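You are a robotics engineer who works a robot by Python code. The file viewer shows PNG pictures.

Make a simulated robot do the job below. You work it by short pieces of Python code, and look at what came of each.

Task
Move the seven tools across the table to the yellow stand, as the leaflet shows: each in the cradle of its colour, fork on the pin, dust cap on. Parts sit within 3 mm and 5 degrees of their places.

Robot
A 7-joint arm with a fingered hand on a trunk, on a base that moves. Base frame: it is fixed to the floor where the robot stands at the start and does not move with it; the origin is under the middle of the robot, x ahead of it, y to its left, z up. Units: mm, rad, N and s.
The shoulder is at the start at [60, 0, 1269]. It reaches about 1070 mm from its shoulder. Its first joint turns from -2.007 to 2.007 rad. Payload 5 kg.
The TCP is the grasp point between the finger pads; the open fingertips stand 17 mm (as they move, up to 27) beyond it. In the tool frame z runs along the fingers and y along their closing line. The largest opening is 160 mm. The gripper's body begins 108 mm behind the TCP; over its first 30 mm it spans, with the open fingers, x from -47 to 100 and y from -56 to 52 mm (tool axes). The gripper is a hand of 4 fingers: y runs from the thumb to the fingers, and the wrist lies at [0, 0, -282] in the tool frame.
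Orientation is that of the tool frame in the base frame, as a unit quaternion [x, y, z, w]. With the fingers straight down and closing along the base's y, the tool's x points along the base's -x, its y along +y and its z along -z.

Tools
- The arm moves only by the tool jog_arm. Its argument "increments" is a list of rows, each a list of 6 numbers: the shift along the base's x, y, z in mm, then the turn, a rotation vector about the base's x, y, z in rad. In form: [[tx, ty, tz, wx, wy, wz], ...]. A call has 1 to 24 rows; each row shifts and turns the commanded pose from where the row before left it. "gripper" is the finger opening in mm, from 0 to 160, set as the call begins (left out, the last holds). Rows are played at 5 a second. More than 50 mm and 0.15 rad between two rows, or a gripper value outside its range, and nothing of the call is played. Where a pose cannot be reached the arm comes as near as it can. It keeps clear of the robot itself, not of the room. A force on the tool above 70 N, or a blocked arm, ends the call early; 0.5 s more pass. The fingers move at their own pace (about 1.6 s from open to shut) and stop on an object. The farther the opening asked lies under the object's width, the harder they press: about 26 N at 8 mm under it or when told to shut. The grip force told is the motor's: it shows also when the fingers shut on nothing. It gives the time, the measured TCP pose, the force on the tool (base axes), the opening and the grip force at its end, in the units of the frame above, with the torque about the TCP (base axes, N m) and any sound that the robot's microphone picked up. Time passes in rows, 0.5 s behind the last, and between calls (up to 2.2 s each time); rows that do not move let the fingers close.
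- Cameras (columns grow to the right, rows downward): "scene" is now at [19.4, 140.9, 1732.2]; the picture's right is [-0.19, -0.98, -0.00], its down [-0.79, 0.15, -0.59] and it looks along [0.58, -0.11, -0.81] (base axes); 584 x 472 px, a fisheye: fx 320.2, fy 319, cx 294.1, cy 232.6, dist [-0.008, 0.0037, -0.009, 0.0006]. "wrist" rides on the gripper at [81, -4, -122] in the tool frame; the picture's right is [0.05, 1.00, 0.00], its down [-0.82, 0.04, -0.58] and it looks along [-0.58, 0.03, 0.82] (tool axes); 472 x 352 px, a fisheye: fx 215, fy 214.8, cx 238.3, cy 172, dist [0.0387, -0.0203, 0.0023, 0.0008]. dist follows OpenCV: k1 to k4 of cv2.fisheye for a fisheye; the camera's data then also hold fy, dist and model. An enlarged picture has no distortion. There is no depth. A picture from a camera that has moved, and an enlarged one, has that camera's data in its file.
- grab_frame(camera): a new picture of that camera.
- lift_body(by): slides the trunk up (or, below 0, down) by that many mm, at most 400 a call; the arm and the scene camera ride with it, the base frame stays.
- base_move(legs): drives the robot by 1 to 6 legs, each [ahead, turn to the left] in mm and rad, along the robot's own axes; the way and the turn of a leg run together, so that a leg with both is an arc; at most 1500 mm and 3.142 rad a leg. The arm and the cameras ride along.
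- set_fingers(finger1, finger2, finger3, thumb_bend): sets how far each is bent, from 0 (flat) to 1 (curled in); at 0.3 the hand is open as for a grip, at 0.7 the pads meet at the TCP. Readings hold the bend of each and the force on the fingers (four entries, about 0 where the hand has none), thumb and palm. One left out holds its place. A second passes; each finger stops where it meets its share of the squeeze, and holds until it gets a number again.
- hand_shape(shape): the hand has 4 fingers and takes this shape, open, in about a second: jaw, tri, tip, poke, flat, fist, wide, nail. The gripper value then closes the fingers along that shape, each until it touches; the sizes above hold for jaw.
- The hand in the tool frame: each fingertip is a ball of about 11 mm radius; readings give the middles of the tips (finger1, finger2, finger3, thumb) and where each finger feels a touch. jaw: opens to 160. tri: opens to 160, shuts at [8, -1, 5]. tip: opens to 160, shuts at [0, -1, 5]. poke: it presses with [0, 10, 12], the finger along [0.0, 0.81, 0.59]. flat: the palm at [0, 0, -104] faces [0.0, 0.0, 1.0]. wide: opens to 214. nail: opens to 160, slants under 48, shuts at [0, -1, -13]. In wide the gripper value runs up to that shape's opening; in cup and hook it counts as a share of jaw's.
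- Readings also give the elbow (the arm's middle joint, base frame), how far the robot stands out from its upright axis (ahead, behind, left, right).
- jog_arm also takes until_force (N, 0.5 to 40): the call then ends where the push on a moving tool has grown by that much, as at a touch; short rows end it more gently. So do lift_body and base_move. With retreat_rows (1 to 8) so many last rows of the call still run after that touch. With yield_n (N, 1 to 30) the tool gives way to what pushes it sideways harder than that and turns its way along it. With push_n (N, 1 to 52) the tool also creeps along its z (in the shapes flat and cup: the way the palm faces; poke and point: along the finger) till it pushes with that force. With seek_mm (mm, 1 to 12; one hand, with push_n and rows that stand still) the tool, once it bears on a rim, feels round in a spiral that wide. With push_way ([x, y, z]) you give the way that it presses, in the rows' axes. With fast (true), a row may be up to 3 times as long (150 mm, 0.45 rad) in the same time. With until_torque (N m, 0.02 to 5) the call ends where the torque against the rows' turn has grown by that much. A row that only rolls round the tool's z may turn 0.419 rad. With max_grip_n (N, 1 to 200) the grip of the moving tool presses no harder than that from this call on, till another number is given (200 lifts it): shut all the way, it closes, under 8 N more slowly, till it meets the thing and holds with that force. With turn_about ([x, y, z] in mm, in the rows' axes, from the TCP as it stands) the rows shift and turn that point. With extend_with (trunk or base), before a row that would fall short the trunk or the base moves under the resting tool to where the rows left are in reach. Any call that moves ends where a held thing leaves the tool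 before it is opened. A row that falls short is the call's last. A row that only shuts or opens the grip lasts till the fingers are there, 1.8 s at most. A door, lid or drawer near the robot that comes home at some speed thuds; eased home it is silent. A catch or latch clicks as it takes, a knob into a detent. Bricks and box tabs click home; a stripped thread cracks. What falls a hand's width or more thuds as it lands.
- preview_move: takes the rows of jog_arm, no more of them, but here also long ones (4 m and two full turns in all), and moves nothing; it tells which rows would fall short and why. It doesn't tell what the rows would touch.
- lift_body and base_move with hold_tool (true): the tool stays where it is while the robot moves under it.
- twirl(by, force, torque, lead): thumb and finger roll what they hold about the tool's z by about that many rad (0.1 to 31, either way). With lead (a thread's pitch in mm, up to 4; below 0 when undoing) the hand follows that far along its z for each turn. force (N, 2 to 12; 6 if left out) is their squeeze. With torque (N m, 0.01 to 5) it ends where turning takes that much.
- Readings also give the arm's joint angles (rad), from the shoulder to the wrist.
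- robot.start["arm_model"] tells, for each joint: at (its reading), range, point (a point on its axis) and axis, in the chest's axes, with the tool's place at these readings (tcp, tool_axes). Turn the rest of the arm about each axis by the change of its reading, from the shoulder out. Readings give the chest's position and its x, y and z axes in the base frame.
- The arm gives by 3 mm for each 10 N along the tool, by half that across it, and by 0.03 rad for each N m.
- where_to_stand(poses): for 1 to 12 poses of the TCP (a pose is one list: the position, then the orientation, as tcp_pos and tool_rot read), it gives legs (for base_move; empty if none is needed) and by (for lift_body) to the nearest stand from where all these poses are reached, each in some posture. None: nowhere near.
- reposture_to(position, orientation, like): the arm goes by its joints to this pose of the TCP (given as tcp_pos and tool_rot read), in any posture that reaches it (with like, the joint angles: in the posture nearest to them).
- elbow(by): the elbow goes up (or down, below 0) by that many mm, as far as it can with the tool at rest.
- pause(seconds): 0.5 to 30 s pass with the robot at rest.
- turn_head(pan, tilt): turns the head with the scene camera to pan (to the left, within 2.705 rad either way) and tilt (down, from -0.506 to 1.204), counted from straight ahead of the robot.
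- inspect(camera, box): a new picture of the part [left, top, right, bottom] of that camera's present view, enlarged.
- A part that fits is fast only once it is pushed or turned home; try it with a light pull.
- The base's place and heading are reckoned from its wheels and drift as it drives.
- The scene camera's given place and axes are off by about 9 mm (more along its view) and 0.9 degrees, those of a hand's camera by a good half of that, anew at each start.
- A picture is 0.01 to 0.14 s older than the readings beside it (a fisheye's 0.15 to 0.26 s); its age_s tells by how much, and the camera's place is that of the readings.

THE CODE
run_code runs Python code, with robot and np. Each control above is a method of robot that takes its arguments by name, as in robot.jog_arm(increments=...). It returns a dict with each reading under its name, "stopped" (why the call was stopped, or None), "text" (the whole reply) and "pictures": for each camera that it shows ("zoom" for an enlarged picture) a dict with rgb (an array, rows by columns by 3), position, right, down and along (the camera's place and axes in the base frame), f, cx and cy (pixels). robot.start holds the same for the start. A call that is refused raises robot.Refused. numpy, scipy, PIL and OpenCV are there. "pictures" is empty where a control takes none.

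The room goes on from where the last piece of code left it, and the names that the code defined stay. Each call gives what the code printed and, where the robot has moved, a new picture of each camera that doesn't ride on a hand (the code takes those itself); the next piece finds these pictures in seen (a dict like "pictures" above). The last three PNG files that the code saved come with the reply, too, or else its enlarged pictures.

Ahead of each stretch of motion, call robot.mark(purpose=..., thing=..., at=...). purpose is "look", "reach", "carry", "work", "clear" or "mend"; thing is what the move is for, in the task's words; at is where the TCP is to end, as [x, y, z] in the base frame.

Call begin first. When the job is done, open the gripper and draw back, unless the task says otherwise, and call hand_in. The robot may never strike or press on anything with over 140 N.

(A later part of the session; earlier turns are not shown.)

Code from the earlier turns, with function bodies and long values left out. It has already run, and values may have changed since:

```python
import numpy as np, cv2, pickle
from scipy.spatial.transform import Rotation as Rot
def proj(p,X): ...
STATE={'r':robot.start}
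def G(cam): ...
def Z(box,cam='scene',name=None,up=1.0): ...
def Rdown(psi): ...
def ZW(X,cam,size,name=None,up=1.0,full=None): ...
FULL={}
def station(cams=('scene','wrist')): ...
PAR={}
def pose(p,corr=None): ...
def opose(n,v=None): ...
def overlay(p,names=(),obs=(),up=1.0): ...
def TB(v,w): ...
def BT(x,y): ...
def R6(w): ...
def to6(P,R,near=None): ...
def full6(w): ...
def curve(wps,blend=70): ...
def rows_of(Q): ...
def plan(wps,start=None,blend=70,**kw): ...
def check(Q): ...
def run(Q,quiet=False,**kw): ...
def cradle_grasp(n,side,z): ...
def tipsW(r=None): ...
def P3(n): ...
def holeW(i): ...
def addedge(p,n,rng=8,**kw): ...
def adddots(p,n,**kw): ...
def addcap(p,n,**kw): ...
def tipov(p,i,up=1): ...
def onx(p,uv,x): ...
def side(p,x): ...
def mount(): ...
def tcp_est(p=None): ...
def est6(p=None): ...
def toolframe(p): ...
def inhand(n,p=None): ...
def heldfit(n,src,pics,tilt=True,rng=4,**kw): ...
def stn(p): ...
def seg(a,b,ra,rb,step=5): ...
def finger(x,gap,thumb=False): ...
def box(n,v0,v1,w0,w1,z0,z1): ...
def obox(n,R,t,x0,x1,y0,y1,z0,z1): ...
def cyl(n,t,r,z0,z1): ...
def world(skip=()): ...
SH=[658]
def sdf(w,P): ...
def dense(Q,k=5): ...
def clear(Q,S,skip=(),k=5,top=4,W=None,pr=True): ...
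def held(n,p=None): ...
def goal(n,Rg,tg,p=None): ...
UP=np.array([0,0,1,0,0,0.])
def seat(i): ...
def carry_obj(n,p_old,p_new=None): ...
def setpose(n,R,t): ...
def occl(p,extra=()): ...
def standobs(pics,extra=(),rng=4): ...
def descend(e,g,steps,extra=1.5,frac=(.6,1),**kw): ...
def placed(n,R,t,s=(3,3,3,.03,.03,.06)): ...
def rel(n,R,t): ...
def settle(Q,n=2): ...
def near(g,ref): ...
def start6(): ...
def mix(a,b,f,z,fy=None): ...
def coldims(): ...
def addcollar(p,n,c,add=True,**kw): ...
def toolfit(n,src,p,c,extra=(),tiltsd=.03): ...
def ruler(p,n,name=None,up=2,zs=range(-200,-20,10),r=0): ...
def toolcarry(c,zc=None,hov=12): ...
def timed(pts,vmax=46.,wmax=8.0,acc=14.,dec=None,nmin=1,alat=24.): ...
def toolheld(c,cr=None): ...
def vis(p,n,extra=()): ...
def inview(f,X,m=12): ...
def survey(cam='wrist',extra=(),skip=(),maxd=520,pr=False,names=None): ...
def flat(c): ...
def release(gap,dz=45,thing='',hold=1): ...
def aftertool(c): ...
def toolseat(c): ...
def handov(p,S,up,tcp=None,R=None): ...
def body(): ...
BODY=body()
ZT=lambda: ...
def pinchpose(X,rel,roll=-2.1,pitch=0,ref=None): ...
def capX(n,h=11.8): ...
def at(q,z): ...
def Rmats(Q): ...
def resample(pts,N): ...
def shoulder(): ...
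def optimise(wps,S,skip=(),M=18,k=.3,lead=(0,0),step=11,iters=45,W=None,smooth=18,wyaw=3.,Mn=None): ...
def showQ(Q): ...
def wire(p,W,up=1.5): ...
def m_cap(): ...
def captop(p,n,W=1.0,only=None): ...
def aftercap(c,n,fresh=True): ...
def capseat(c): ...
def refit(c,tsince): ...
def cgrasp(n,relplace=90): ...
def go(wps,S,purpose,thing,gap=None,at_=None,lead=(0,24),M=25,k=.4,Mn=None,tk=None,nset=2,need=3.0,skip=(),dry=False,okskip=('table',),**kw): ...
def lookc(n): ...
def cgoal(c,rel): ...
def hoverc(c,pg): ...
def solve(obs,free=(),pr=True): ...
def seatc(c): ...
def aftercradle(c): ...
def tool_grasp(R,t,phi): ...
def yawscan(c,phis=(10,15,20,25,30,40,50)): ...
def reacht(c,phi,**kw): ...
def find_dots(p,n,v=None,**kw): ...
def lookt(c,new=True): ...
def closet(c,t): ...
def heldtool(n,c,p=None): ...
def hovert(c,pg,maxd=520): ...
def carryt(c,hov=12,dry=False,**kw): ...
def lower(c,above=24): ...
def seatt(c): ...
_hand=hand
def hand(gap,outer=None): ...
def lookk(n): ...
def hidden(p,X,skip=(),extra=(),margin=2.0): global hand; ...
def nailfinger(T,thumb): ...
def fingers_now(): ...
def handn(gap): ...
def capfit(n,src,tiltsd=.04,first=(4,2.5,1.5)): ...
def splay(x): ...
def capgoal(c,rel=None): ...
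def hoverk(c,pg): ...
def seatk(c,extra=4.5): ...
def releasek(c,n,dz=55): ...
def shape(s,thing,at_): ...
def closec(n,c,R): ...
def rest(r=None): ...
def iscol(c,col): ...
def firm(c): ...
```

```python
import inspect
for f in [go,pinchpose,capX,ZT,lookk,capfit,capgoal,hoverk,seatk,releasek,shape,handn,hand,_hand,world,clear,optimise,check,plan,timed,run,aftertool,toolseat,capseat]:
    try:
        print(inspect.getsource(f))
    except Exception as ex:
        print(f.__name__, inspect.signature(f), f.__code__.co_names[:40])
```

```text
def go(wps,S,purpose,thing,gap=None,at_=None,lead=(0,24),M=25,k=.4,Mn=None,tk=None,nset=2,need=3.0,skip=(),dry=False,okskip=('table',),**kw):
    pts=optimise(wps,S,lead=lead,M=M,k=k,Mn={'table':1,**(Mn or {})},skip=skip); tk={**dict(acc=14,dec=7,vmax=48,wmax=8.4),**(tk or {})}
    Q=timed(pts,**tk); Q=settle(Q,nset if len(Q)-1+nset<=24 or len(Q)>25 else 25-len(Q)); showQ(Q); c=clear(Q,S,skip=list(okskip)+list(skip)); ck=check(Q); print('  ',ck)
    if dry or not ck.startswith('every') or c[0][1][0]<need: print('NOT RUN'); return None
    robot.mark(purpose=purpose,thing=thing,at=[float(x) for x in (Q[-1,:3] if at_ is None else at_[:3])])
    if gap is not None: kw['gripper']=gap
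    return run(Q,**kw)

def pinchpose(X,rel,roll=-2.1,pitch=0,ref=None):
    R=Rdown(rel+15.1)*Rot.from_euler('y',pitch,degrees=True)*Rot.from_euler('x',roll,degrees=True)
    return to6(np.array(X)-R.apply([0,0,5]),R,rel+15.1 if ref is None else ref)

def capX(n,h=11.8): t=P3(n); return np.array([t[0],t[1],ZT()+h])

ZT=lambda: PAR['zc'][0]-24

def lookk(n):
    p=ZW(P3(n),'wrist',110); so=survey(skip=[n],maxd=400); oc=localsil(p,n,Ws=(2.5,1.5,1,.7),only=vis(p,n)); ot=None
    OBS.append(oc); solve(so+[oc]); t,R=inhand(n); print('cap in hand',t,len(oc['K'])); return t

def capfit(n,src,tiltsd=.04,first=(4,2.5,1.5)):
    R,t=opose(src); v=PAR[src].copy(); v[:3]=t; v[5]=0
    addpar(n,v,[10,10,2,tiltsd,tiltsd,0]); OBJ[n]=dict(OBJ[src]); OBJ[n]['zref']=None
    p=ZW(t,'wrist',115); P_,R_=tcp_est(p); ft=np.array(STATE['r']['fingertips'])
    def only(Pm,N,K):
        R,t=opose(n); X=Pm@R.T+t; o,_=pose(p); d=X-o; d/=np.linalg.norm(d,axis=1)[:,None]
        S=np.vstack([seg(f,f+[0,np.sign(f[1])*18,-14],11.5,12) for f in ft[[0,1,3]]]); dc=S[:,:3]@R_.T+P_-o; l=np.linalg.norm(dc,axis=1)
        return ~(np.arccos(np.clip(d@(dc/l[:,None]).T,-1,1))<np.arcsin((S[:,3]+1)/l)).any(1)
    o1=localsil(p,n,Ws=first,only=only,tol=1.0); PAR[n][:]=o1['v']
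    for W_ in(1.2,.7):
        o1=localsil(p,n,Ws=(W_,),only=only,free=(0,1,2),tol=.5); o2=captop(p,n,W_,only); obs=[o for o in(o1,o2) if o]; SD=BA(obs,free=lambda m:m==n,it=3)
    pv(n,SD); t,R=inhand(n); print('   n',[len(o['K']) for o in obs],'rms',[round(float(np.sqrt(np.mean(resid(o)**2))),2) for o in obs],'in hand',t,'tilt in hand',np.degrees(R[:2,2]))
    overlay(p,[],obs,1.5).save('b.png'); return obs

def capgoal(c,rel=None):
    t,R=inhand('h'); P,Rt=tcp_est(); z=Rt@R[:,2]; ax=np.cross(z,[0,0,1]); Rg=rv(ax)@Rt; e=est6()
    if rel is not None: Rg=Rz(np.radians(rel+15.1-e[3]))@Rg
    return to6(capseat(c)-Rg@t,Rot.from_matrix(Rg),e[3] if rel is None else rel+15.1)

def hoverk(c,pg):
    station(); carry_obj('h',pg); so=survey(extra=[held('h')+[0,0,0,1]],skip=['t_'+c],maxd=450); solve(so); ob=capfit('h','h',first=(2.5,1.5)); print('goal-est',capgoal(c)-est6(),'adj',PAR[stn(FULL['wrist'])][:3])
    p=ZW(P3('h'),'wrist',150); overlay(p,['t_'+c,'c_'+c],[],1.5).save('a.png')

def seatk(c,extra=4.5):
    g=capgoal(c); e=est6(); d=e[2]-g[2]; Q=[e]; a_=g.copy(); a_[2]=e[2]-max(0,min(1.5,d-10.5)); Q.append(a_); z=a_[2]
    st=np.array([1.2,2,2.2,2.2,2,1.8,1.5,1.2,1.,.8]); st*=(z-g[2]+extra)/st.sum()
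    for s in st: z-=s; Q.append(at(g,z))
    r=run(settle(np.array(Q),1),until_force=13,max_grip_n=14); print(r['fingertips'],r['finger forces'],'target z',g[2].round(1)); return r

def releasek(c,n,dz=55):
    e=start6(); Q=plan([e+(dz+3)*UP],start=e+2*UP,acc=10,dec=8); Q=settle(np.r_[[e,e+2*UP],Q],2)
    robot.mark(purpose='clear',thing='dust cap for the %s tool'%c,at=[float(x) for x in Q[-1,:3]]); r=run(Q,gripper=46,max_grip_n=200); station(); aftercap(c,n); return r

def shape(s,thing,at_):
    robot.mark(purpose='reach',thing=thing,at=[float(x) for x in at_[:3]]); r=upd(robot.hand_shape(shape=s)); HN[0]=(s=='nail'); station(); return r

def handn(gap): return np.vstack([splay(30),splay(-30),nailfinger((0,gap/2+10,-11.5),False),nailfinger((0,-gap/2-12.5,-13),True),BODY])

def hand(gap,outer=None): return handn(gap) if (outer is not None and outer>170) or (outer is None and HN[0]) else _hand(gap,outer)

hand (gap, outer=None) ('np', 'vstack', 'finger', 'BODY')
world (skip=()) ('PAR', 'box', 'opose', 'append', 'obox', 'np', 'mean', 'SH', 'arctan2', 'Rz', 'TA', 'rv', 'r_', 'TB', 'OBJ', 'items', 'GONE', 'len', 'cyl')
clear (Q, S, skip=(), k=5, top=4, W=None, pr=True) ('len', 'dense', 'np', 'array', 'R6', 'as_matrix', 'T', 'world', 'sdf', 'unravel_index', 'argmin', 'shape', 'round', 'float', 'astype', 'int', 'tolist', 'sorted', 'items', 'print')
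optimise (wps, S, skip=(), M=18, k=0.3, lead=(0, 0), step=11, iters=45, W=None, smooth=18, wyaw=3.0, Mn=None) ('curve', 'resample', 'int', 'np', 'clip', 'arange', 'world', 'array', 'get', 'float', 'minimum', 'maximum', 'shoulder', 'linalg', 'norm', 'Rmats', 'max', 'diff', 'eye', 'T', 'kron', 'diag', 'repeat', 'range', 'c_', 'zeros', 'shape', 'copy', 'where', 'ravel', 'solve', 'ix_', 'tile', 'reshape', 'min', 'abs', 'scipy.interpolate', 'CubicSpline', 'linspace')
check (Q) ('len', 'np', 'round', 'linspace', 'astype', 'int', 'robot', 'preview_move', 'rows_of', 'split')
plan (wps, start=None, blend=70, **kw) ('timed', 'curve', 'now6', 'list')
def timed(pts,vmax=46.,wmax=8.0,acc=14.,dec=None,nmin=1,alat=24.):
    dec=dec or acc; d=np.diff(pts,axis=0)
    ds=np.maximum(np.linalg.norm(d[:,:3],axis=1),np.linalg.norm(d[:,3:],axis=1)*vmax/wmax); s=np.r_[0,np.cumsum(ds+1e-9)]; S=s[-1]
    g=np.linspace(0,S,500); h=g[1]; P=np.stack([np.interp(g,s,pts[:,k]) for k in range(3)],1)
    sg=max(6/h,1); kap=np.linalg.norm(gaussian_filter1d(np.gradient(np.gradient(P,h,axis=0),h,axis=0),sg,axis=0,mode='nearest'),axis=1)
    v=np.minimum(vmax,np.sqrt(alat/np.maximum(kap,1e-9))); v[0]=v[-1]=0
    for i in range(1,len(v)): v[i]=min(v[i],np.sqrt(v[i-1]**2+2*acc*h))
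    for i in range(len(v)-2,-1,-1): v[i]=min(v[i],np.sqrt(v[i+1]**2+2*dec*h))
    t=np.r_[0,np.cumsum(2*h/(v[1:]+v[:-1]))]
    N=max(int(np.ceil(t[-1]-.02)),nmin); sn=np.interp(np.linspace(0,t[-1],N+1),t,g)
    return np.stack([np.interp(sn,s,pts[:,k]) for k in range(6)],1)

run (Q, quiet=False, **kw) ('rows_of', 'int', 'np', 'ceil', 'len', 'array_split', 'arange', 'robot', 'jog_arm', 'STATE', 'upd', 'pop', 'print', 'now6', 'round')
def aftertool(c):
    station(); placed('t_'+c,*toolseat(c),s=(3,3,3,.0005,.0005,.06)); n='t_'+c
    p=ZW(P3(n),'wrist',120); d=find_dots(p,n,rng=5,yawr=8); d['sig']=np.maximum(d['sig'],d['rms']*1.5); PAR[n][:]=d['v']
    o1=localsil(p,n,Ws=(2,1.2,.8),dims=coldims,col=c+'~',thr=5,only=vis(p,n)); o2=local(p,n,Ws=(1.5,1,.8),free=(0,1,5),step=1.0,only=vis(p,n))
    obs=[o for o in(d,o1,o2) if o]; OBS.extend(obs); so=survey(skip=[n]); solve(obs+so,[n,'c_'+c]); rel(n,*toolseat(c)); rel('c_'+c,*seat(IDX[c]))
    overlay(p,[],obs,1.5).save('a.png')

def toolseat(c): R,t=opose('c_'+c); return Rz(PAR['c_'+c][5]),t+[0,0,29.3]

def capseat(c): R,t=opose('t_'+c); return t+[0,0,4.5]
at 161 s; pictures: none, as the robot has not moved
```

```python
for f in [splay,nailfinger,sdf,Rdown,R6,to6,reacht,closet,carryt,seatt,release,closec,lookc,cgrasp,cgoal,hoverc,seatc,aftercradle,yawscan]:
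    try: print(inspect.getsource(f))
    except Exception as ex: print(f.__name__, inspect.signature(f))
print(world().keys() if hasattr(world(),'keys') else [w[0] for w in world()])
for n in ['k_A','k_B','k_C','k_F','k_G']: print(n,BT(P3(n)[:2]) if True else 0,P3(n))
for c in ['red','blue','green']:
    rel('t_'+c,*toolseat(c))
```

```text
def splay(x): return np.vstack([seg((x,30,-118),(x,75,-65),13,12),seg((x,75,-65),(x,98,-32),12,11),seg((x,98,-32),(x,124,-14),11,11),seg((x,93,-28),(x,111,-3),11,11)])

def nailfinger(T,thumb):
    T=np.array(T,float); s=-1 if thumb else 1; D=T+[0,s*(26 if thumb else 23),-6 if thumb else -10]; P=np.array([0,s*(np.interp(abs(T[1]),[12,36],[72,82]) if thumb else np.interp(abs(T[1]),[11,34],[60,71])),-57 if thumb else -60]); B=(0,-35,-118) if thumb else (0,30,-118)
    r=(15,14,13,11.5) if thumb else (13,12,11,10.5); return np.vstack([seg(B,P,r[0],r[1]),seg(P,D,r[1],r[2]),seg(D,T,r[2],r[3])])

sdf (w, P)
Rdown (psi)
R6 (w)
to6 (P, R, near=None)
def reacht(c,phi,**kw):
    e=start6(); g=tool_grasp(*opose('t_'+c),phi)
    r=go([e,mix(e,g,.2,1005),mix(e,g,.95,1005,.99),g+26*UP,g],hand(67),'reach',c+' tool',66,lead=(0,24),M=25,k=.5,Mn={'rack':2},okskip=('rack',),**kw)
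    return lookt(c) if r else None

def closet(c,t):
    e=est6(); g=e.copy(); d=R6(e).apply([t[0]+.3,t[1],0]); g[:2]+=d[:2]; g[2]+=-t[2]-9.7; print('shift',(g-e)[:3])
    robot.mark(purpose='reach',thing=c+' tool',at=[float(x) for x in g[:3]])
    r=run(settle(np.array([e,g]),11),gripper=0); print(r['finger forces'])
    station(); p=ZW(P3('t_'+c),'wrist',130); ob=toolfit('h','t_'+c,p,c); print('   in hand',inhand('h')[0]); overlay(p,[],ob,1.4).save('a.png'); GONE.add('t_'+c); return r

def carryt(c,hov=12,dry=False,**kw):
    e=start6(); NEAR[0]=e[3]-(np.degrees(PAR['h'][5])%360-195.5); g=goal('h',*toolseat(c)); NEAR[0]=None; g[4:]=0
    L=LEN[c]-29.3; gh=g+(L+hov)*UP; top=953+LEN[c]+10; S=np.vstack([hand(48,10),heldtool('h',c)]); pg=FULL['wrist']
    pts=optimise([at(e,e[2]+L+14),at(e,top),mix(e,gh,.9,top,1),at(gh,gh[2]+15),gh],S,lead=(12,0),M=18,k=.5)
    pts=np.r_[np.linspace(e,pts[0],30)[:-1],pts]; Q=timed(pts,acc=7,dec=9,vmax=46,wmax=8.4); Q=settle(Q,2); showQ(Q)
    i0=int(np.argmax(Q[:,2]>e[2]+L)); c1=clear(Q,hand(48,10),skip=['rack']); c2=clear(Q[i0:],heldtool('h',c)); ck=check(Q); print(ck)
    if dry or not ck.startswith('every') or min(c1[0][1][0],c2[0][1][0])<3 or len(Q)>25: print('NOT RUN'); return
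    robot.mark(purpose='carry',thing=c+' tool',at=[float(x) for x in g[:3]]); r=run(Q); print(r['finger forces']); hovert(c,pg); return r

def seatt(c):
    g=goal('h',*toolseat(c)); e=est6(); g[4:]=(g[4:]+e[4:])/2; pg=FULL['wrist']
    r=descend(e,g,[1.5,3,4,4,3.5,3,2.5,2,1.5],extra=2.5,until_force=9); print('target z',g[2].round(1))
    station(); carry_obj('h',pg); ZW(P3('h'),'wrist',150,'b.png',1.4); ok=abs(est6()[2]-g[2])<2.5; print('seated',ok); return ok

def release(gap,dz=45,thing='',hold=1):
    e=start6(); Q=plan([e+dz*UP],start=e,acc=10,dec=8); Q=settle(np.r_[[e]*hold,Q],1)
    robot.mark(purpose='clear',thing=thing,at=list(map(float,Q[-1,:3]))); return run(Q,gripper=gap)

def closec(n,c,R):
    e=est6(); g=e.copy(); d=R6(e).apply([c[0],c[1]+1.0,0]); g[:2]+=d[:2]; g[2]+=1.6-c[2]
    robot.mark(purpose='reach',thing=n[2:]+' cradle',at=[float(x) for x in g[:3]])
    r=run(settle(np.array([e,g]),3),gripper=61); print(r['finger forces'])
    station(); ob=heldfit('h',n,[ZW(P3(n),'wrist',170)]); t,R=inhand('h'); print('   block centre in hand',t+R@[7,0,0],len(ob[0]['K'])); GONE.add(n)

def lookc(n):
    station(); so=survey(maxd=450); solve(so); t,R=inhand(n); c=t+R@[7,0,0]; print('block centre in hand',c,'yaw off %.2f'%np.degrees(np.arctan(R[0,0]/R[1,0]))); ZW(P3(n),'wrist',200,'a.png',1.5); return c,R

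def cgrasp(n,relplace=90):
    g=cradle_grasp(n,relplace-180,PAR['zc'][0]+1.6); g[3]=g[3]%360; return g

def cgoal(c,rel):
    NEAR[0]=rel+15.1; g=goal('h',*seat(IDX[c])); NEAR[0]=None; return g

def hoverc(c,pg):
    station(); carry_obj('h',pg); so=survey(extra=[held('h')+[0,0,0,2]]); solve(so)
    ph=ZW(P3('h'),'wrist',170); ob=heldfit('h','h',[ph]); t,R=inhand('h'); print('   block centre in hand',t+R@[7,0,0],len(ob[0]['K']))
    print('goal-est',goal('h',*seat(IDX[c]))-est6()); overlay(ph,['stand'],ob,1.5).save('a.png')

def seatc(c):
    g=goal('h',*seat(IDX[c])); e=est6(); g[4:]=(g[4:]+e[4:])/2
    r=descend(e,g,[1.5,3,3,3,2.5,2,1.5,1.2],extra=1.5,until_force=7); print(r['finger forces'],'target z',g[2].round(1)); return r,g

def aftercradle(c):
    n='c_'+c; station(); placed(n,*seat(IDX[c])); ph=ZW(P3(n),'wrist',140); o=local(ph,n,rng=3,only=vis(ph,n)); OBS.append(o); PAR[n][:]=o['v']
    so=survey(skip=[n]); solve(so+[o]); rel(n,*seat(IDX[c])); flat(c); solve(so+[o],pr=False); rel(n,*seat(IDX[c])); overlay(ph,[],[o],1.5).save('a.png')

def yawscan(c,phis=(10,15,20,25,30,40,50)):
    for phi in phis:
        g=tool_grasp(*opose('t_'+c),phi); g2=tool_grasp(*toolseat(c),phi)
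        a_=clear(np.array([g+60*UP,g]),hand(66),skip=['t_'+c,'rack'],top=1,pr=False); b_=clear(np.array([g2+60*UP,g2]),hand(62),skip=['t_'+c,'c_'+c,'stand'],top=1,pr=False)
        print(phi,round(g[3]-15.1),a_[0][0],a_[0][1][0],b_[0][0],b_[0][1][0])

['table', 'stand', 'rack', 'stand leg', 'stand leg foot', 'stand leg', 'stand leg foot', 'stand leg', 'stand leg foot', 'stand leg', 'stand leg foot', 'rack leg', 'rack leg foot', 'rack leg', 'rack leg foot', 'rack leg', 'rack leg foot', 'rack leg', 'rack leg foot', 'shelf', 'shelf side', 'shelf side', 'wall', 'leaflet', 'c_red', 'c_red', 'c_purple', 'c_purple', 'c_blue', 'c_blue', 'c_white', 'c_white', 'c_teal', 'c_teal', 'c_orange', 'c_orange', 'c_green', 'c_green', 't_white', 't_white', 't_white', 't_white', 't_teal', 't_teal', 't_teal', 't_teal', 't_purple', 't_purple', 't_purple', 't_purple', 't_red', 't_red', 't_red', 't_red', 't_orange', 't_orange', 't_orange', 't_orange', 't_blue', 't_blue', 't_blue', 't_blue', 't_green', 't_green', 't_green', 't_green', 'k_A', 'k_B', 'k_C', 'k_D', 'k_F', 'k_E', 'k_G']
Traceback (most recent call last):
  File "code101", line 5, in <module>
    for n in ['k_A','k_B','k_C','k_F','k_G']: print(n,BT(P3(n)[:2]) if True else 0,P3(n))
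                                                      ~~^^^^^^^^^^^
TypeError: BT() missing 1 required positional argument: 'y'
at 161 s; pictures: none, as the robot has not moved
```

```python
for n in ['k_A','k_B','k_C','k_F','k_G']: print(n,np.round(BT(*P3(n)[:2]),1),P3(n))
for c in ['red','blue','green']:
    rel('t_'+c,*toolseat(c)); print(np.round(BT(*P3('t_'+c)[:2]),1))
def npose(n,rel,roll=0,pitch=0,ref=None):
    R=Rdown(rel+15.1)*Rot.from_euler('y',pitch,degrees=True)*Rot.from_euler('x',roll,degrees=True)
    return to6(P3(n)-R.apply([0,-.7,-14.7]),R,rel+15.1 if ref is None else ref)
print(npose('k_G',90), ZT())
def kscan(n,rels,pitches=(0,),rolls=(0,),gap=48):
    W=world([n,'table'])
    for pt in pitches:
      for ro in rolls:
        out=[]
        for r_ in rels:
            g=npose(n,r_,ro,pt); c=clear(np.array([g+1*UP,g]),handn(gap),W=W,top=1,pr=False); out.append('%d:%s %.0f'%(r_,c[0][0][:9],c[0][1][0]))
        print(n,'pitch',pt,'roll',ro,' | '.join(out))
for n in ['k_G','k_B','k_C','k_A']: kscan(n,range(0,360,15))
```

```text
k_A [434.1 281.4] [345.79 384.8  775.43]
k_B [ 444.8 -276.4] [ 501.48 -151.03  775.43]
k_C [ 536.5 -290.9] [ 593.75 -141.11  775.43]
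k_F [ 631.9 -239.4] [672.42 -66.51 775.43]
k_G [ 678.8 -565.4] [ 802.7  -369.04  775.43]
t_red off [ 0.39  0.11 -0.57] rot [ 0.    0.03 -0.17]
[ 553.7 -402. ]
t_blue off [-0.58 -0.85  0.34] rot [-0.01  0.02  0.14]
[ 555.5 -494.2]
t_green off [-1.81 -0.31  0.28] rot [0.01 0.   0.66]
[ 556.4 -588.7]
[ 802.02 -369.23  760.73  105.1     0.     -0.  ] 762.8123298378988
k_G pitch 0 roll 0 0:shelf sid -19 | 15:shelf sid -19 | 30:stand -13 | 45:stand -9 | 60:shelf 7 | 75:t_blue -7 | 90:t_green -15 | 105:t_green -7 | 120:t_green -15 | 135:shelf 3 | 150:shelf sid -7 | 165:shelf sid -15 | 180:shelf sid -15 | 195:shelf 4 | 210:shelf -7 | 225:shelf -16 | 240:shelf sid -17 | 255:shelf sid -17 | 270:shelf -16 | 285:shelf -12 | 300:shelf sid -18 | 315:shelf sid -19 | 330:shelf sid -19 | 345:shelf sid -19
k_B pitch 0 roll 0 0:rack -27 | 15:rack -27 | 30:rack -27 | 45:rack -27 | 60:rack -27 | 75:rack -27 | 90:rack -27 | 105:rack -27 | 120:rack -27 | 135:rack -27 | 150:rack -27 | 165:rack -27 | 180:rack -27 | 195:rack -27 | 210:rack -27 | 225:rack -27 | 240:rack -27 | 255:rack -27 | 270:rack -27 | 285:rack -27 | 300:rack -27 | 315:rack -27 | 330:rack -27 | 345:rack -27
k_C pitch 0 roll 0 0:rack -26 | 15:rack -26 | 30:rack -26 | 45:rack -26 | 60:rack -26 | 75:rack -26 | 90:rack -26 | 105:rack -26 | 120:rack -26 | 135:rack -26 | 150:rack -26 | 165:rack -26 | 180:rack -26 | 195:rack -26 | 210:rack -26 | 225:rack -26 | 240:rack -26 | 255:rack -26 | 270:rack -26 | 285:rack -26 | 300:rack -26 | 315:rack -26 | 330:rack -26 | 345:rack -26
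k_A pitch 0 roll 0 0:t_purple 79 | 15:t_purple 80 | 30:t_white 73 | 45:t_white 72 | 60:t_purple 65 | 75:t_purple 54 | 90:t_purple 55 | 105:t_white 52 | 120:t_white 53 | 135:t_white 55 | 150:rack leg  40 | 165:rack leg  35 | 180:t_purple 38 | 195:t_white 35 | 210:t_white 29 | 225:t_white 32 | 240:t_white 31 | 255:t_white 53 | 270:t_white 84 | 285:t_white 101 | 300:t_purple 97 | 315:t_purple 94 | 330:t_purple 94 | 345:rack leg 87
at 161 s; pictures: none, as the robot has not moved
```

```python
for w in world():
    if w[0] in('rack','stand','rack leg','stand leg','shelf','shelf side','leaflet','wall','stand leg foot','rack leg foot'):
        print(w[0],w[1],[np.round(x,1).tolist() if not isinstance(x,str) else x for x in w[2:]])
print({k:v.round(2) for k,v in PAR.items() if not k.startswith('st_') and not k[:2] in('c_','t_','k_')})
print(BODY)
```

```text
stand b [[630.5, -391.8, 896.7], [[1.0, -0.3, 0.0], [0.3, 1.0, 0.0], [0.0, 0.0, 1.0]], [100.3, 195.5, 5.0]]
rack b [[510.2, 43.8, 912.3], [[1.0, -0.3, 0.0], [0.3, 1.0, 0.0], [0.0, 0.0, 1.0]], [100.3, 195.5, 5.0]]
stand leg b [[593.0, -594.1, 827.3], [[1.0, -0.3, 0.0], [0.3, 1.0, 0.0], [0.0, 0.0, 1.0]], [8.3, 8.3, 64.5]]
stand leg foot b [[589.9, -586.6, 765.8], [[1.0, -0.3, 0.0], [0.3, 1.0, 0.0], [0.0, 0.0, 1.0]], [13.0, 22.0, 3.0]]
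stand leg b [[494.5, -237.4, 827.3], [[1.0, -0.3, 0.0], [0.3, 1.0, 0.0], [0.0, 0.0, 1.0]], [8.3, 8.3, 64.5]]
stand leg foot b [[495.7, -245.4, 765.8], [[1.0, -0.3, 0.0], [0.3, 1.0, 0.0], [0.0, 0.0, 1.0]], [13.0, 22.0, 3.0]]
stand leg b [[766.5, -546.1, 827.3], [[1.0, -0.3, 0.0], [0.3, 1.0, 0.0], [0.0, 0.0, 1.0]], [8.3, 8.3, 64.5]]
stand leg foot b [[765.4, -538.2, 765.8], [[1.0, -0.3, 0.0], [0.3, 1.0, 0.0], [0.0, 0.0, 1.0]], [13.0, 22.0, 3.0]]
stand leg b [[668.0, -189.5, 827.3], [[1.0, -0.3, 0.0], [0.3, 1.0, 0.0], [0.0, 0.0, 1.0]], [8.3, 8.3, 64.5]]
stand leg foot b [[671.1, -196.9, 765.8], [[1.0, -0.3, 0.0], [0.3, 1.0, 0.0], [0.0, 0.0, 1.0]], [13.0, 22.0, 3.0]]
rack leg b [[472.8, -158.5, 835.1], [[1.0, -0.3, 0.0], [0.3, 1.0, 0.0], [0.0, 0.0, 1.0]], [8.3, 8.3, 72.3]]
rack leg foot b [[469.7, -151.0, 765.8], [[1.0, -0.3, 0.0], [0.3, 1.0, 0.0], [0.0, 0.0, 1.0]], [13.0, 22.0, 3.0]]
rack leg b [[374.2, 198.2, 835.1], [[1.0, -0.3, 0.0], [0.3, 1.0, 0.0], [0.0, 0.0, 1.0]], [8.3, 8.3, 72.3]]
rack leg foot b [[375.4, 190.2, 765.8], [[1.0, -0.3, 0.0], [0.3, 1.0, 0.0], [0.0, 0.0, 1.0]], [13.0, 22.0, 3.0]]
rack leg b [[646.3, -110.5, 835.1], [[1.0, -0.3, 0.0], [0.3, 1.0, 0.0], [0.0, 0.0, 1.0]], [8.3, 8.3, 72.3]]
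rack leg foot b [[645.1, -102.6, 765.8], [[1.0, -0.3, 0.0], [0.3, 1.0, 0.0], [0.0, 0.0, 1.0]], [13.0, 22.0, 3.0]]
rack leg b [[547.7, 246.1, 835.1], [[1.0, -0.3, 0.0], [0.3, 1.0, 0.0], [0.0, 0.0, 1.0]], [8.3, 8.3, 72.3]]
rack leg foot b [[550.8, 238.7, 765.8], [[1.0, -0.3, 0.0], [0.3, 1.0, 0.0], [0.0, 0.0, 1.0]], [13.0, 22.0, 3.0]]
shelf b [[819.1, -60.7, 905.0], [[1.0, -0.3, 0.0], [0.3, 1.0, 0.0], [0.0, 0.0, 1.0]], [110.0, 231.0, 7.0]]
shelf side b [[766.6, 139.5, 834.9], [[1.0, -0.3, 0.0], [0.3, 1.0, 0.0], [0.0, 0.0, 1.0]], [98.5, 7.0, 72.1]]
shelf side b [[874.7, -261.1, 834.9], [[1.0, -0.3, 0.0], [0.3, 1.0, 0.0], [0.0, 0.0, 1.0]], [98.5, 8.0, 72.1]]
wall b [[940.3, 46.6, 1000.0], [[1.0, -0.3, 0.0], [0.3, 1.0, 0.0], [0.0, 0.0, 1.0]], [30.0, 700.0, 1000.0]]
leaflet b [[797.1, -66.7, 1043.0], [[0.8, -0.3, 0.5], [0.2, 1.0, 0.1], [-0.5, 0.0, 0.9]], [4.5, 211.0, 150.5]]
{'scene': array([-0.55,  7.18, 15.12, -0.01, -0.  , -0.  ]), 'wrist': array([ 6.58,  1.73,  1.3 , -0.01,  0.01,  0.  ]), 'odo': array([ 5.62, -0.39, -0.01]), 'cd': array([28.72, 42.83, 28.76, 18.87]), 'sd': array([ 99.82, 194.86,  24.5 ,  93.99,  47.94, -48.03,  -0.07,  -0.03]), 'kd': array([18.89, 13.22]), 'zc': array([786.81]), 'zk': array([775.43]), 'stand': array([ 630.52, -391.79,  901.73,    0.  ,    0.  ,    0.27]), 'td': array([ 6.99, -0.  ]), 'fd': array([  3.85,   8.81,  41.77, -21.76]), 'zt': array([947.26]), 'h': array([ 689.18, -425.07,  946.76,   -0.  ,    0.  ,    3.42]), 'oc_red_85': array([324.73,  21.23,   0.  ,   0.  ,   0.  ,   3.45]), 'ld': array([ 25.75, -20.87,  -9.91]), 'ot_red_132': array([440.61, 115.62,   0.  ,   0.  ,   0.  ,   4.15]), 'kt': array([17.06,  1.47]), 'ok_D_177': array([ 422.52, -277.72,    0.  ,    0.  ,    0.  ,    0.  ]), 'oc_red_196': array([ 639.6 , -243.74,  917.76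,    0.  ,   -0.  ,    3.41]), 'ot_red_196': array([ 639.66, -243.79,  947.26,   -0.  ,   -0.  ,    3.41]), 'oc_blue_230': array([241.27, 290.09,   0.  ,   0.  ,   0.  ,   0.3 ]), 'ot_blue_280': array([570.43,   5.3 ,   0.  ,   0.  ,   0.  ,   3.79]), 'ok_E_340': array([ 436.61, -524.28,    0.  ,    0.  ,    0.  ,    0.  ]), 'oc_blue_354': array([ 664.74, -333.4 ,  917.88,    0.  ,   -0.  ,    3.41]), 'ot_blue_354': array([ 664.66, -332.65,  946.81,    0.  ,    0.  ,    3.41]), 'oc_green_381': array([665.62, 209.87,   0.  ,   0.  ,   0.  ,   3.9 ]), 'ot_green_429': array([465.59,  25.09,   0.  ,   0.  ,   0.  ,   2.58])}
[[  40.     -2.   -118.     10.  ]
 [  39.99    4.97 -118.     10.  ]
 [  39.89   12.26 -118.     10.  ]
 ...
 [  53.18   -4.   -168.      6.  ]
 [  49.09   -4.   -170.      6.  ]
 [  45.     -4.   -172.      6.  ]]
at 161 s; pictures: none, as the robot has not moved
```

```python
import dis
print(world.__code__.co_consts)
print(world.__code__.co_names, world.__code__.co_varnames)
print(SH)
ins=list(dis.get_instructions(world))
print(' '.join((i.argrepr or i.opname) for i in ins[:330] if i.opname not in('CACHE','PUSH_NULL','RESUME')))
```

```text
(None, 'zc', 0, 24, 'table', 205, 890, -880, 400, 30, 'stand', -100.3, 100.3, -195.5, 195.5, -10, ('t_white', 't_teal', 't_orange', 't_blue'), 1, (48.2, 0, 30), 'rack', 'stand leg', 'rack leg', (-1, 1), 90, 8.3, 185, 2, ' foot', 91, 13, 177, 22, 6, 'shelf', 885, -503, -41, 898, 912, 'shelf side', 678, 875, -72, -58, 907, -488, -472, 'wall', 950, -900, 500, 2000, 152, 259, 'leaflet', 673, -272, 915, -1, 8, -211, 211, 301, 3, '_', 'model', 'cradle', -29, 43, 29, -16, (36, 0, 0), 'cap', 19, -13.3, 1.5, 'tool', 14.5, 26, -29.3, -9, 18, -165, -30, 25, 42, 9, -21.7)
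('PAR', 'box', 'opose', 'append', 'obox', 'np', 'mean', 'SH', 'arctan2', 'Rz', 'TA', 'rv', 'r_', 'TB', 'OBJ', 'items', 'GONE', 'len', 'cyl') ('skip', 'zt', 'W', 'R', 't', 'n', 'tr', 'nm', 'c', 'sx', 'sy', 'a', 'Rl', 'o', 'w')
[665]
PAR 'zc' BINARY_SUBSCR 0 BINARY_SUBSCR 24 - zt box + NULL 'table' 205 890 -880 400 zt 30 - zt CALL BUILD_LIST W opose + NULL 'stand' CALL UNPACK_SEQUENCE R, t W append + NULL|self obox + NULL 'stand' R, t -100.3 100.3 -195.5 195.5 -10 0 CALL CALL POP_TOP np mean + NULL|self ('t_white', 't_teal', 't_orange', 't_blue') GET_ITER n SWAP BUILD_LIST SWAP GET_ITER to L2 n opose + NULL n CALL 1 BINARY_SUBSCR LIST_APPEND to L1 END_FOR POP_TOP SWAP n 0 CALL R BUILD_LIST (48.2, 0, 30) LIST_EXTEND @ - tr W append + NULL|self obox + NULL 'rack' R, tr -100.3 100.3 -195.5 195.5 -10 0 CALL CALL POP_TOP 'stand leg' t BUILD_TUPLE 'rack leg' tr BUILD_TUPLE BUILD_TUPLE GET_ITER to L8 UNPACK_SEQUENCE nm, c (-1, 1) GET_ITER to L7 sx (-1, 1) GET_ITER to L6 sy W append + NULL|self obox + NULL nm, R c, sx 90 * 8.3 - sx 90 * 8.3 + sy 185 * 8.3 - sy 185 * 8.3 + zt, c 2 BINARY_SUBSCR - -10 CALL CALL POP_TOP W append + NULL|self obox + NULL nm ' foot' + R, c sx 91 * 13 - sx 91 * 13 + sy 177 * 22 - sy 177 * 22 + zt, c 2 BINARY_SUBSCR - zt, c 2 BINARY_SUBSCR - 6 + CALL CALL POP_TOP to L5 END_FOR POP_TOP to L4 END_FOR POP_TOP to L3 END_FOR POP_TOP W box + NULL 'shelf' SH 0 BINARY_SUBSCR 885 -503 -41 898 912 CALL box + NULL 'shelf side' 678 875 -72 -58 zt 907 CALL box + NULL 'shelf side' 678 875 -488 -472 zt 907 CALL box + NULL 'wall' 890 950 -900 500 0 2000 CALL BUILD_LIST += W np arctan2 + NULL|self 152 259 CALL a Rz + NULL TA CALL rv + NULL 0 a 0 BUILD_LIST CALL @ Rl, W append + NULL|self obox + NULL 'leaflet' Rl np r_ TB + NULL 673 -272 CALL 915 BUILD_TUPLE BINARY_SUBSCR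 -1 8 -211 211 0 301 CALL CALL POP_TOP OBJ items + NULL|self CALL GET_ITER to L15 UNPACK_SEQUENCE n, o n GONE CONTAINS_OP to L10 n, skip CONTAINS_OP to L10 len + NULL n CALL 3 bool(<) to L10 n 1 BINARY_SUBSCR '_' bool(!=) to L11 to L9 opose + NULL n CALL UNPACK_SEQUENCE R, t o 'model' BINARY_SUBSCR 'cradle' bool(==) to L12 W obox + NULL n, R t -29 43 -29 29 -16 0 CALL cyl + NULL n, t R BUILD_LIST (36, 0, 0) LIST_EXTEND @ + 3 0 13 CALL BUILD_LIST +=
at 161 s; pictures: none, as the robot has not moved
```

```python
Rs,ts=opose('stand')
RACK=np.mean([P3('t_white'),P3('t_teal'),P3('t_orange'),np.r_[PAR['ot_blue_280'][:2],947.26]],0)-Rs@[48.2,0,30]
print(RACK,BT(*RACK[:2]))
_world=world
def world(skip=()):
    R,t=opose('stand'); tr=np.mean([opose(n)[1] for n in('t_white','t_teal','t_orange','t_blue')],0)-R@[48.2,0,30]; W=[]
    for w in _world(skip):
        if w[0].startswith('rack'): w=list(w); w[2]=(w[2][0]+RACK-tr,)+tuple(w[2][1:]) if isinstance(w[2],tuple) else w[2]; W.append(w)
        else: W.append(w)
    return W
w=_world()[2]; print(type(w),len(w),[type(x) for x in w])
```

```text
[486.57 128.25 917.26] [503.18  -2.93]
<class 'tuple'> 5 [<class 'str'>, <class 'str'>, <class 'numpy.ndarray'>, <class 'numpy.ndarray'>, <class 'numpy.ndarray'>]
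at 161 s; pictures: none, as the robot has not moved
```

```python
def world(skip=()):
    R,t=opose('stand'); tr=np.mean([opose(n)[1] for n in('t_white','t_teal','t_orange','t_blue')],0)-R@[48.2,0,30]
    return [(w[0],w[1],w[2]+RACK-tr,*w[3:]) if w[0].startswith('rack') else w for w in _world(skip)]
print([(w[0],np.round(BT(*w[2][:2])).tolist()) for w in world() if w[0] in('rack','rack leg','stand','stand leg')])
for n in ['k_G','k_B','k_C','k_F']: kscan(n,range(0,360,15))
print(len(BODY), BODY[:,:3].min(0),BODY[:,:3].max(0))
for z in range(-300,-100,10):
    m=(abs(BODY[:,2]-z)<BODY[:,3])
    if m.any():
        B=BODY[m]; rr=np.sqrt(B[:,3]**2-(B[:,2]-z)**2); print(z,'x',(B[:,0]-rr).min().round(),(B[:,0]+rr).max().round(),'y',(B[:,1]-rr).min().round(),(B[:,1]+rr).max().round())
```

```text
[('stand', [507.0, -543.0]), ('rack', [503.0, -3.0]), ('stand leg', [418.0, -728.0]), ('stand leg', [416.0, -358.0]), ('stand leg', [598.0, -727.0]), ('stand leg', [596.0, -357.0]), ('rack leg', [414.0, -188.0]), ('rack leg', [412.0, 182.0]), ('rack leg', [594.0, -187.0]), ('rack leg', [592.0, 183.0])]
k_G pitch 0 roll 0 0:shelf sid -19 | 15:shelf sid -19 | 30:stand -13 | 45:stand -9 | 60:shelf 7 | 75:t_blue -7 | 90:t_green -15 | 105:t_green -7 | 120:t_green -15 | 135:shelf 3 | 150:shelf sid -7 | 165:shelf sid -15 | 180:shelf sid -15 | 195:shelf 4 | 210:shelf -7 | 225:shelf -16 | 240:shelf sid -17 | 255:shelf sid -17 | 270:shelf -16 | 285:shelf -12 | 300:shelf sid -18 | 315:shelf sid -19 | 330:shelf sid -19 | 345:shelf sid -19
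k_B pitch 0 roll 0 0:rack leg -19 | 15:rack leg -1 | 30:rack leg  -13 | 45:c_white -13 | 60:c_white -18 | 75:c_white -18 | 90:c_white -18 | 105:c_white -18 | 120:stand -13 | 135:stand leg -15 | 150:stand leg -12 | 165:stand leg -7 | 180:stand leg -19 | 195:rack leg -12 | 210:rack leg -5 | 225:rack -6 | 240:k_C -12 | 255:rack -10 | 270:rack -10 | 285:rack leg -14 | 300:rack leg -12 | 315:rack 7 | 330:stand leg -10 | 345:stand leg -14
k_C pitch 0 roll 0 0:stand 1 | 15:stand -2 | 30:stand -13 | 45:stand leg -14 | 60:stand -13 | 75:stand -13 | 90:c_red -13 | 105:stand -13 | 120:stand leg -15 | 135:stand leg -14 | 150:stand -6 | 165:t_red -14 | 180:t_red -15 | 195:stand leg -11 | 210:t_red -18 | 225:stand leg -9 | 240:stand leg -18 | 255:rack -6 | 270:k_F -8 | 285:k_F -17 | 300:k_F -3 | 315:rack leg -17 | 330:stand -4 | 345:rack leg -18
k_F pitch 0 roll 0 0:rack leg -13 | 15:rack leg -15 | 30:rack leg -15 | 45:leaflet -14 | 60:rack leg -17 | 75:leaflet -14 | 90:shelf -13 | 105:k_C -17 | 120:shelf -16 | 135:k_C -17 | 150:stand leg -17 | 165:shelf -16 | 180:shelf -16 | 195:shelf -16 | 210:rack leg -17 | 225:shelf -16 | 240:shelf -16 | 255:shelf -13 | 270:shelf -13 | 285:shelf -13 | 300:rack leg -15 | 315:leaflet -14 | 330:shelf -13 | 345:shelf -13
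330 [ -38.  -46. -315.] [  90.   42. -118.]
-300 x -50.0 50.0 y -50.0 50.0
-290 x -50.0 50.0 y -50.0 50.0
-280 x -50.0 50.0 y -50.0 50.0
-270 x -50.0 50.0 y -50.0 50.0
-260 x -50.0 50.0 y -50.0 50.0
-250 x -50.0 50.0 y -50.0 50.0
-240 x -50.0 50.0 y -50.0 50.0
-230 x -50.0 50.0 y -50.0 50.0
-220 x -50.0 50.0 y -50.0 50.0
-210 x -50.0 50.0 y -50.0 50.0
-200 x -50.0 50.0 y -50.0 50.0
-190 x -50.0 50.0 y -50.0 50.0
-180 x -50.0 50.0 y -56.0 52.0
-170 x -49.0 62.0 y -56.0 52.0
-160 x -48.0 82.0 y -56.0 52.0
-150 x -48.0 96.0 y -56.0 52.0
-140 x -48.0 100.0 y -56.0 52.0
-130 x -48.0 100.0 y -56.0 52.0
-120 x -48.0 99.0 y -56.0 52.0
-110 x -44.0 46.0 y -52.0 48.0
at 161 s; pictures: none, as the robot has not moved
```

```python
def fastclear(g,S,W):
    X=S[:,:3]@R6(g).as_matrix().T+g[:3]; best=(99,'',0)
    for w in W:
        d=sdf(w,X)-S[:,3]; i=int(np.argmin(d))
        if d[i]<best[0]: best=(float(d[i]),w[0],i)
    return best
def ksearch(n,skip=(),top=8,pitches=range(-24,25,4),rolls=(-6,-3,0,3),X=None):
    S=handn(48); W=[w for w in world([n]+list(skip)) if w[0]!='table' and w[0] not in skip]; P=P3(n)
    W=[w for w in W if sdf(w,np.array([P,P+[0,0,150],P+[0,0,300]])).min()<220]; res=[]; nsp=2*len(splay(30))
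    for r_ in range(0,360,5):
        for pt in pitches:
            for ro in rolls:
                g=npose(n,r_,ro,pt); Xs=S[:nsp,:3]@R6(g).as_matrix().T+g[:3]; pen=(Xs[:,2]-S[:nsp,3]).min()-ZT()
                if pen<-14: continue
                b=fastclear(g,S,W); res.append((round(b[0],1),r_,pt,ro,b[1],round(pen,1),S[b[2],:3].round().tolist()))
    res.sort(reverse=True); out=[]
    for r_ in res:
        if all(abs((r_[1]-o[1]+180)%360-180)>12 for o in out): out.append(r_)
    print(n); [print('  ',o) for o in out[:top]]
    return res
S=handn(48); g=npose('k_G',90); Xs=S[:,:3]@R6(g).as_matrix().T+g[:3]; print('pen at 0',(Xs[:2*len(splay(30)),2]-S[:2*len(splay(30)),3]).min()-ZT())
RG=ksearch('k_G'); RB=ksearch('k_B',['c_white']); RC=ksearch('k_C',['k_B'])
```

```text
pen at 0 -10.079785764023882
k_G
   (11.2, 135, -16, -3, 'stand leg foot', np.float64(-12.3), [30.0, 124.0, -14.0])
   (10.9, 285, 24, -6, 'shelf side', np.float64(-10.5), [30.0, 111.0, -3.0])
   (7.1, 60, 0, 0, 'shelf', np.float64(-10.1), [-32.0, 35.0, -138.0])
   (6.3, 195, 4, 0, 'shelf', np.float64(-12.1), [21.0, -45.0, -138.0])
   (1.5, 270, 20, -6, 'stand', np.float64(-8.6), [-12.0, -46.0, -158.0])
   (1.3, 100, -4, 0, 't_green', np.float64(-12.1), [30.0, 117.0, -19.0])
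   (-2.5, 210, 4, 0, 'shelf', np.float64(-12.1), [90.0, -17.0, -133.0])
   (-3.6, 150, -16, -3, 'shelf side', np.float64(-12.3), [0.0, -82.0, -57.0])
k_B
   (13.1, 310, -8, -6, 'rack', np.float64(-2.5), [34.0, 35.0, -158.0])
   (5.5, 215, 8, -3, 'stand leg', np.float64(-8.3), [-30.0, 49.0, -95.0])
   (3.8, 325, -12, -3, 'stand leg', np.float64(-10.3), [0.0, -76.0, -44.0])
   (1.7, 15, -4, -3, 'rack leg foot', np.float64(-6.3), [30.0, 108.0, -7.0])
   (1.1, 190, -16, -3, 'stand leg foot', np.float64(-12.3), [-30.0, 111.0, -3.0])
   (0.4, 230, 12, -6, 'rack', np.float64(-4.6), [90.0, -17.0, -133.0])
   (-0.0, 160, 4, -6, 'stand leg', np.float64(-0.4), [0.0, 71.0, -60.0])
   (-0.8, 350, 16, -3, 'stand leg foot', np.float64(-12.3), [0.0, -62.0, -19.0])
k_C
   (9.5, 150, 12, -3, 'stand', np.float64(-10.3), [90.0, 9.0, -124.0])
   (2.2, 330, -16, -6, 'stand', np.float64(-6.6), [-26.0, -43.0, -138.0])
   (0.7, 0, -4, 0, 'stand', np.float64(-12.1), [-5.0, -46.0, -138.0])
   (0.4, 190, 8, -6, 't_red', np.float64(-2.5), [30.0, 109.0, -24.0])
   (0.0, 15, 16, -3, 'stand', np.float64(-12.3), [21.0, -45.0, -138.0])
   (-0.7, 265, 4, -6, 'rack', np.float64(-0.4), [90.0, -17.0, -142.0])
   (-1.2, 300, -16, -6, 'k_F', np.float64(-6.6), [-30.0, 111.0, -3.0])
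   (-1.5, 220, 0, -6, 'stand leg', np.float64(1.7), [0.0, 71.0, -60.0])
at 161 s; pictures: none, as the robot has not moved
```

```python
W=[w for w in world(['k_G']) if w[0]!='table']
for gap,off in((48,0),(48,3),(58,8)):
  for r_ in(190,195,200,205,210):
    out=[]
    for pt in(0,4,8):
        g=npose('k_G',r_,-1.5,pt); g[:3]+=R6(g).apply([0,off,0]); S=handn(gap); b=fastclear(g,S,W); out.append((pt,round(b[0],1),b[1],S[b[2],:3].round().tolist()))
    print(gap,off,r_,out)
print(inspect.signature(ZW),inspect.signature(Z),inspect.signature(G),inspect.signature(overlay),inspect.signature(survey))
print(est6(), STATE['r']['joints'] if 'joints' in STATE['r'] else STATE['r'].keys())
p=ZW(np.r_[TB(679,-520),830],'wrist',330,'a.png',1.5)
```

```text
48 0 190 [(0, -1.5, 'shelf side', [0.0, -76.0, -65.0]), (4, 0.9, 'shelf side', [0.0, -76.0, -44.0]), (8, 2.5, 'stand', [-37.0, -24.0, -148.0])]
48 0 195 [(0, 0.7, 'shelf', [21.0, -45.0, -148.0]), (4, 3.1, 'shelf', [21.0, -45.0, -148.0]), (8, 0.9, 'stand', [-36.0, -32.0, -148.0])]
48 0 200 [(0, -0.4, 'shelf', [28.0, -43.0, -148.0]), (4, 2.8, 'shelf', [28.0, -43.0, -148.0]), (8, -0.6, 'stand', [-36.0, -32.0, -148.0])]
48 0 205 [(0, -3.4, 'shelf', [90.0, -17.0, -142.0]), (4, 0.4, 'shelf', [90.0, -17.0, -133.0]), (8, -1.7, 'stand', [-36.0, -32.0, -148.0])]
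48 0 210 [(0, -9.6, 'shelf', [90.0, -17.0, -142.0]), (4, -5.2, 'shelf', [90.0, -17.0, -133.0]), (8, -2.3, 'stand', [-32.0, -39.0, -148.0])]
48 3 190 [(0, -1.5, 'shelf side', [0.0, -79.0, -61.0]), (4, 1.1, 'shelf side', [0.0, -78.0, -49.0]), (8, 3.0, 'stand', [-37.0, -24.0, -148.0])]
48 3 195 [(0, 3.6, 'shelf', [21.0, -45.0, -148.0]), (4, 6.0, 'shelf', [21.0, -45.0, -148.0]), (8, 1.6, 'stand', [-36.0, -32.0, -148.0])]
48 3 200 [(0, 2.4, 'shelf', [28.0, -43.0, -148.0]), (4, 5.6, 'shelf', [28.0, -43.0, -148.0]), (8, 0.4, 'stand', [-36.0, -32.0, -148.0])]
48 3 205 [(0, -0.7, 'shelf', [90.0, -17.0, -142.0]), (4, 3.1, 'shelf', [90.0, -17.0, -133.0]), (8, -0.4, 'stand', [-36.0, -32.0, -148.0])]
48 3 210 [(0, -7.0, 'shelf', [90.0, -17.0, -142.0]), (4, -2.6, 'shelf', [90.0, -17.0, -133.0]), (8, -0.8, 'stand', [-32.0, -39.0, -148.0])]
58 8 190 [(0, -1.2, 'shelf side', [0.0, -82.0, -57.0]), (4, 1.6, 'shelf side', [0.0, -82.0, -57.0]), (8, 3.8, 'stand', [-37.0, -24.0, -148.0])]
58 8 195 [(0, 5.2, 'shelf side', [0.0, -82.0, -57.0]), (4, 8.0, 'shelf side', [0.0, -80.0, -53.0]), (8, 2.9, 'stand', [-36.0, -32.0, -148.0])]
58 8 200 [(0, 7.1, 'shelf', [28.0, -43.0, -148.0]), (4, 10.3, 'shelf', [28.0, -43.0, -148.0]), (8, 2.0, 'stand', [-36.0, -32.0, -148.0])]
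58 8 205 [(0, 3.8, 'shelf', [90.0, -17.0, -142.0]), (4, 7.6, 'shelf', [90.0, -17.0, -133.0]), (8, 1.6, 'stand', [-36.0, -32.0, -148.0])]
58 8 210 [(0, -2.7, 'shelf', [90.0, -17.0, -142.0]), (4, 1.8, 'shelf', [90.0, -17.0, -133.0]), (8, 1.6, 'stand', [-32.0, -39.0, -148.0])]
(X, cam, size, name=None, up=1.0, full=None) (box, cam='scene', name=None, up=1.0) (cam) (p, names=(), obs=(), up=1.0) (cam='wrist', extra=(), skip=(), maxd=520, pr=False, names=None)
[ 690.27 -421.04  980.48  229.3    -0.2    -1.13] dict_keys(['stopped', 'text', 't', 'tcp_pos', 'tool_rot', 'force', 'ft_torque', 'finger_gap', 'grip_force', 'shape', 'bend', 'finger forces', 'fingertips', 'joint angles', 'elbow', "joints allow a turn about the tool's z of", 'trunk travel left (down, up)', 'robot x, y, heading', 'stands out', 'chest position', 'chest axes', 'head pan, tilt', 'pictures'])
at 161 s; pictures: a.png
```

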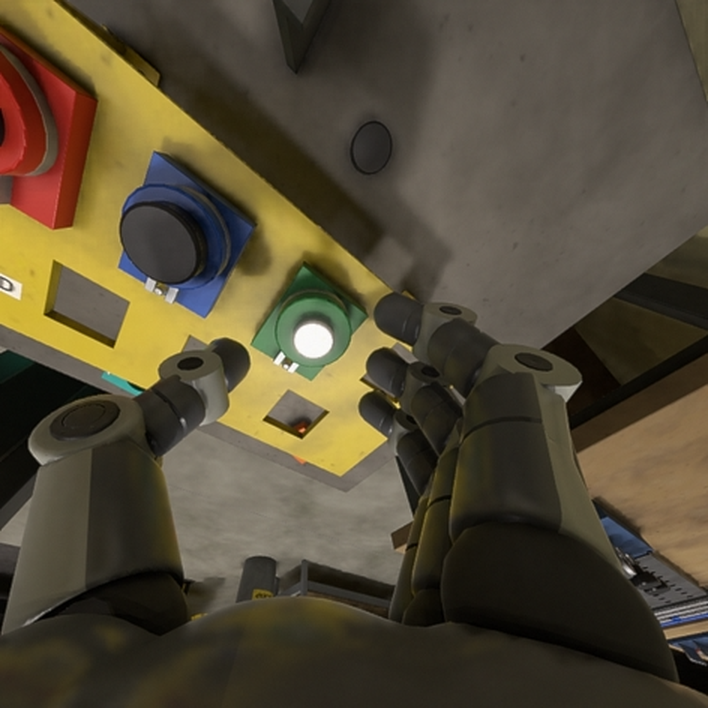

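```python
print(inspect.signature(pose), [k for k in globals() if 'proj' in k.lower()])
from PIL import Image, ImageDraw
def wire(p,names=None,up=1.5,W=None,pts=None):
    im=Image.fromarray(p['rgb']).resize((int(p['rgb'].shape[1]*up),int(p['rgb'].shape[0]*up)),Image.BICUBIC); d=ImageDraw.Draw(im)
    o,Rc=pose(p)
    for w in (W or world()):
        if w[1]!='b' or (names and not any(w[0].startswith(n) for n in names)): continue
        for ax in range(3):
            for s1 in(-1,1):
                for s2 in(-1,1):
                    L=w[4][ax]; t=np.linspace(-L,L,max(3,int(L/3))); X=np.zeros((len(t),3)); X[:,ax]=t; X[:,(ax+1)%3]=s1*w[4][(ax+1)%3]; X[:,(ax+2)%3]=s2*w[4][(ax+2)%3]
                    X=X@w[3].T+w[2]; uv=proj(p,X)
                    for u,v in uv:
                        if np.isfinite(u): x,y=(u+.5)*up-.5,(v+.5)*up-.5; d.ellipse([x-1,y-1,x+1,y+1],fill=(255,0,255))
    if pts is not None:
        for u,v in proj(p,np.atleast_2d(pts)): x,y=(u+.5)*up-.5,(v+.5)*up-.5; d.ellipse([x-2,y-2,x+2,y+2],fill=(0,255,255))
    return im
p=FULL['wrist']; wire(p,['shelf','leaflet'],2.2).save('a.png')
```

```text
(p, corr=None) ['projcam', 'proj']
at 161 s; pictures: a.png
```

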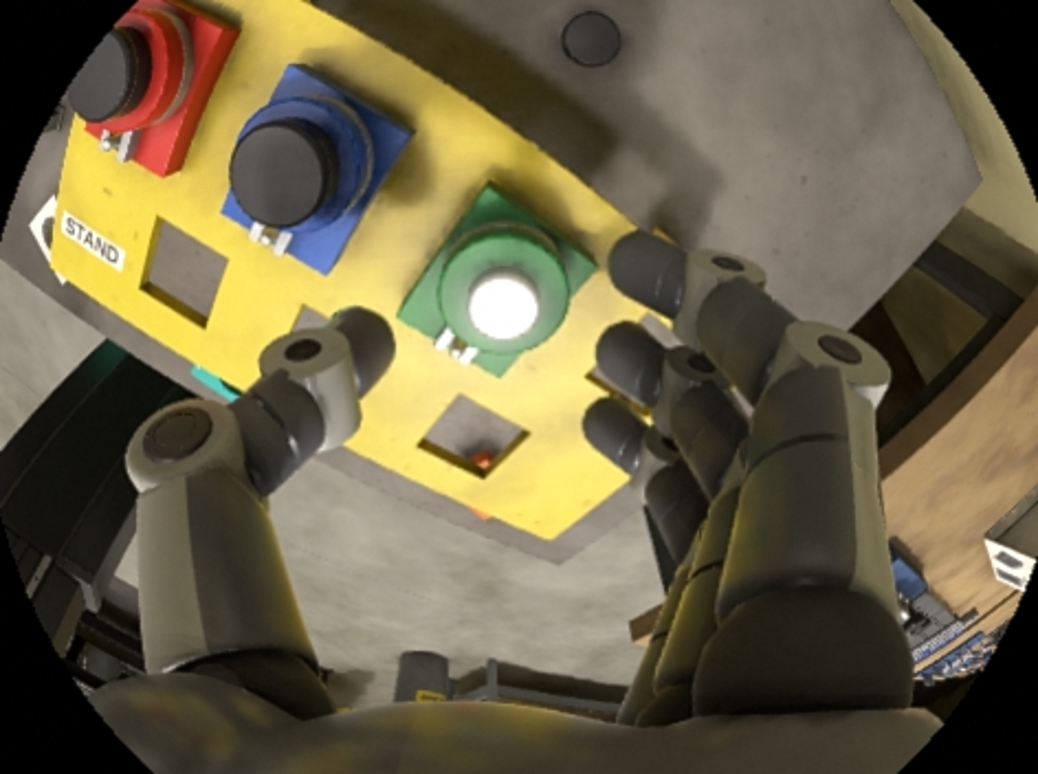

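```python
p=Z([170,0,330,60],'wrist'); a=wire(p,['shelf','leaflet'],1.3)
p2=Z([90,0,380,200],'wrist'); b=wire(p2,['shelf','leaflet'],1.3)
im=Image.new('RGB',(a.width+b.width,max(a.height,b.height))); im.paste(a,(0,0)); im.paste(b,(a.width,0)); im.save('a.png')
G('scene'); p3=ZW(np.r_[TB(670,-480),900],'scene',70); wire(p3,['shelf','leaflet'],1.3).save('b.png')
```

```text
at 161 s; pictures: a.png, b.png
```

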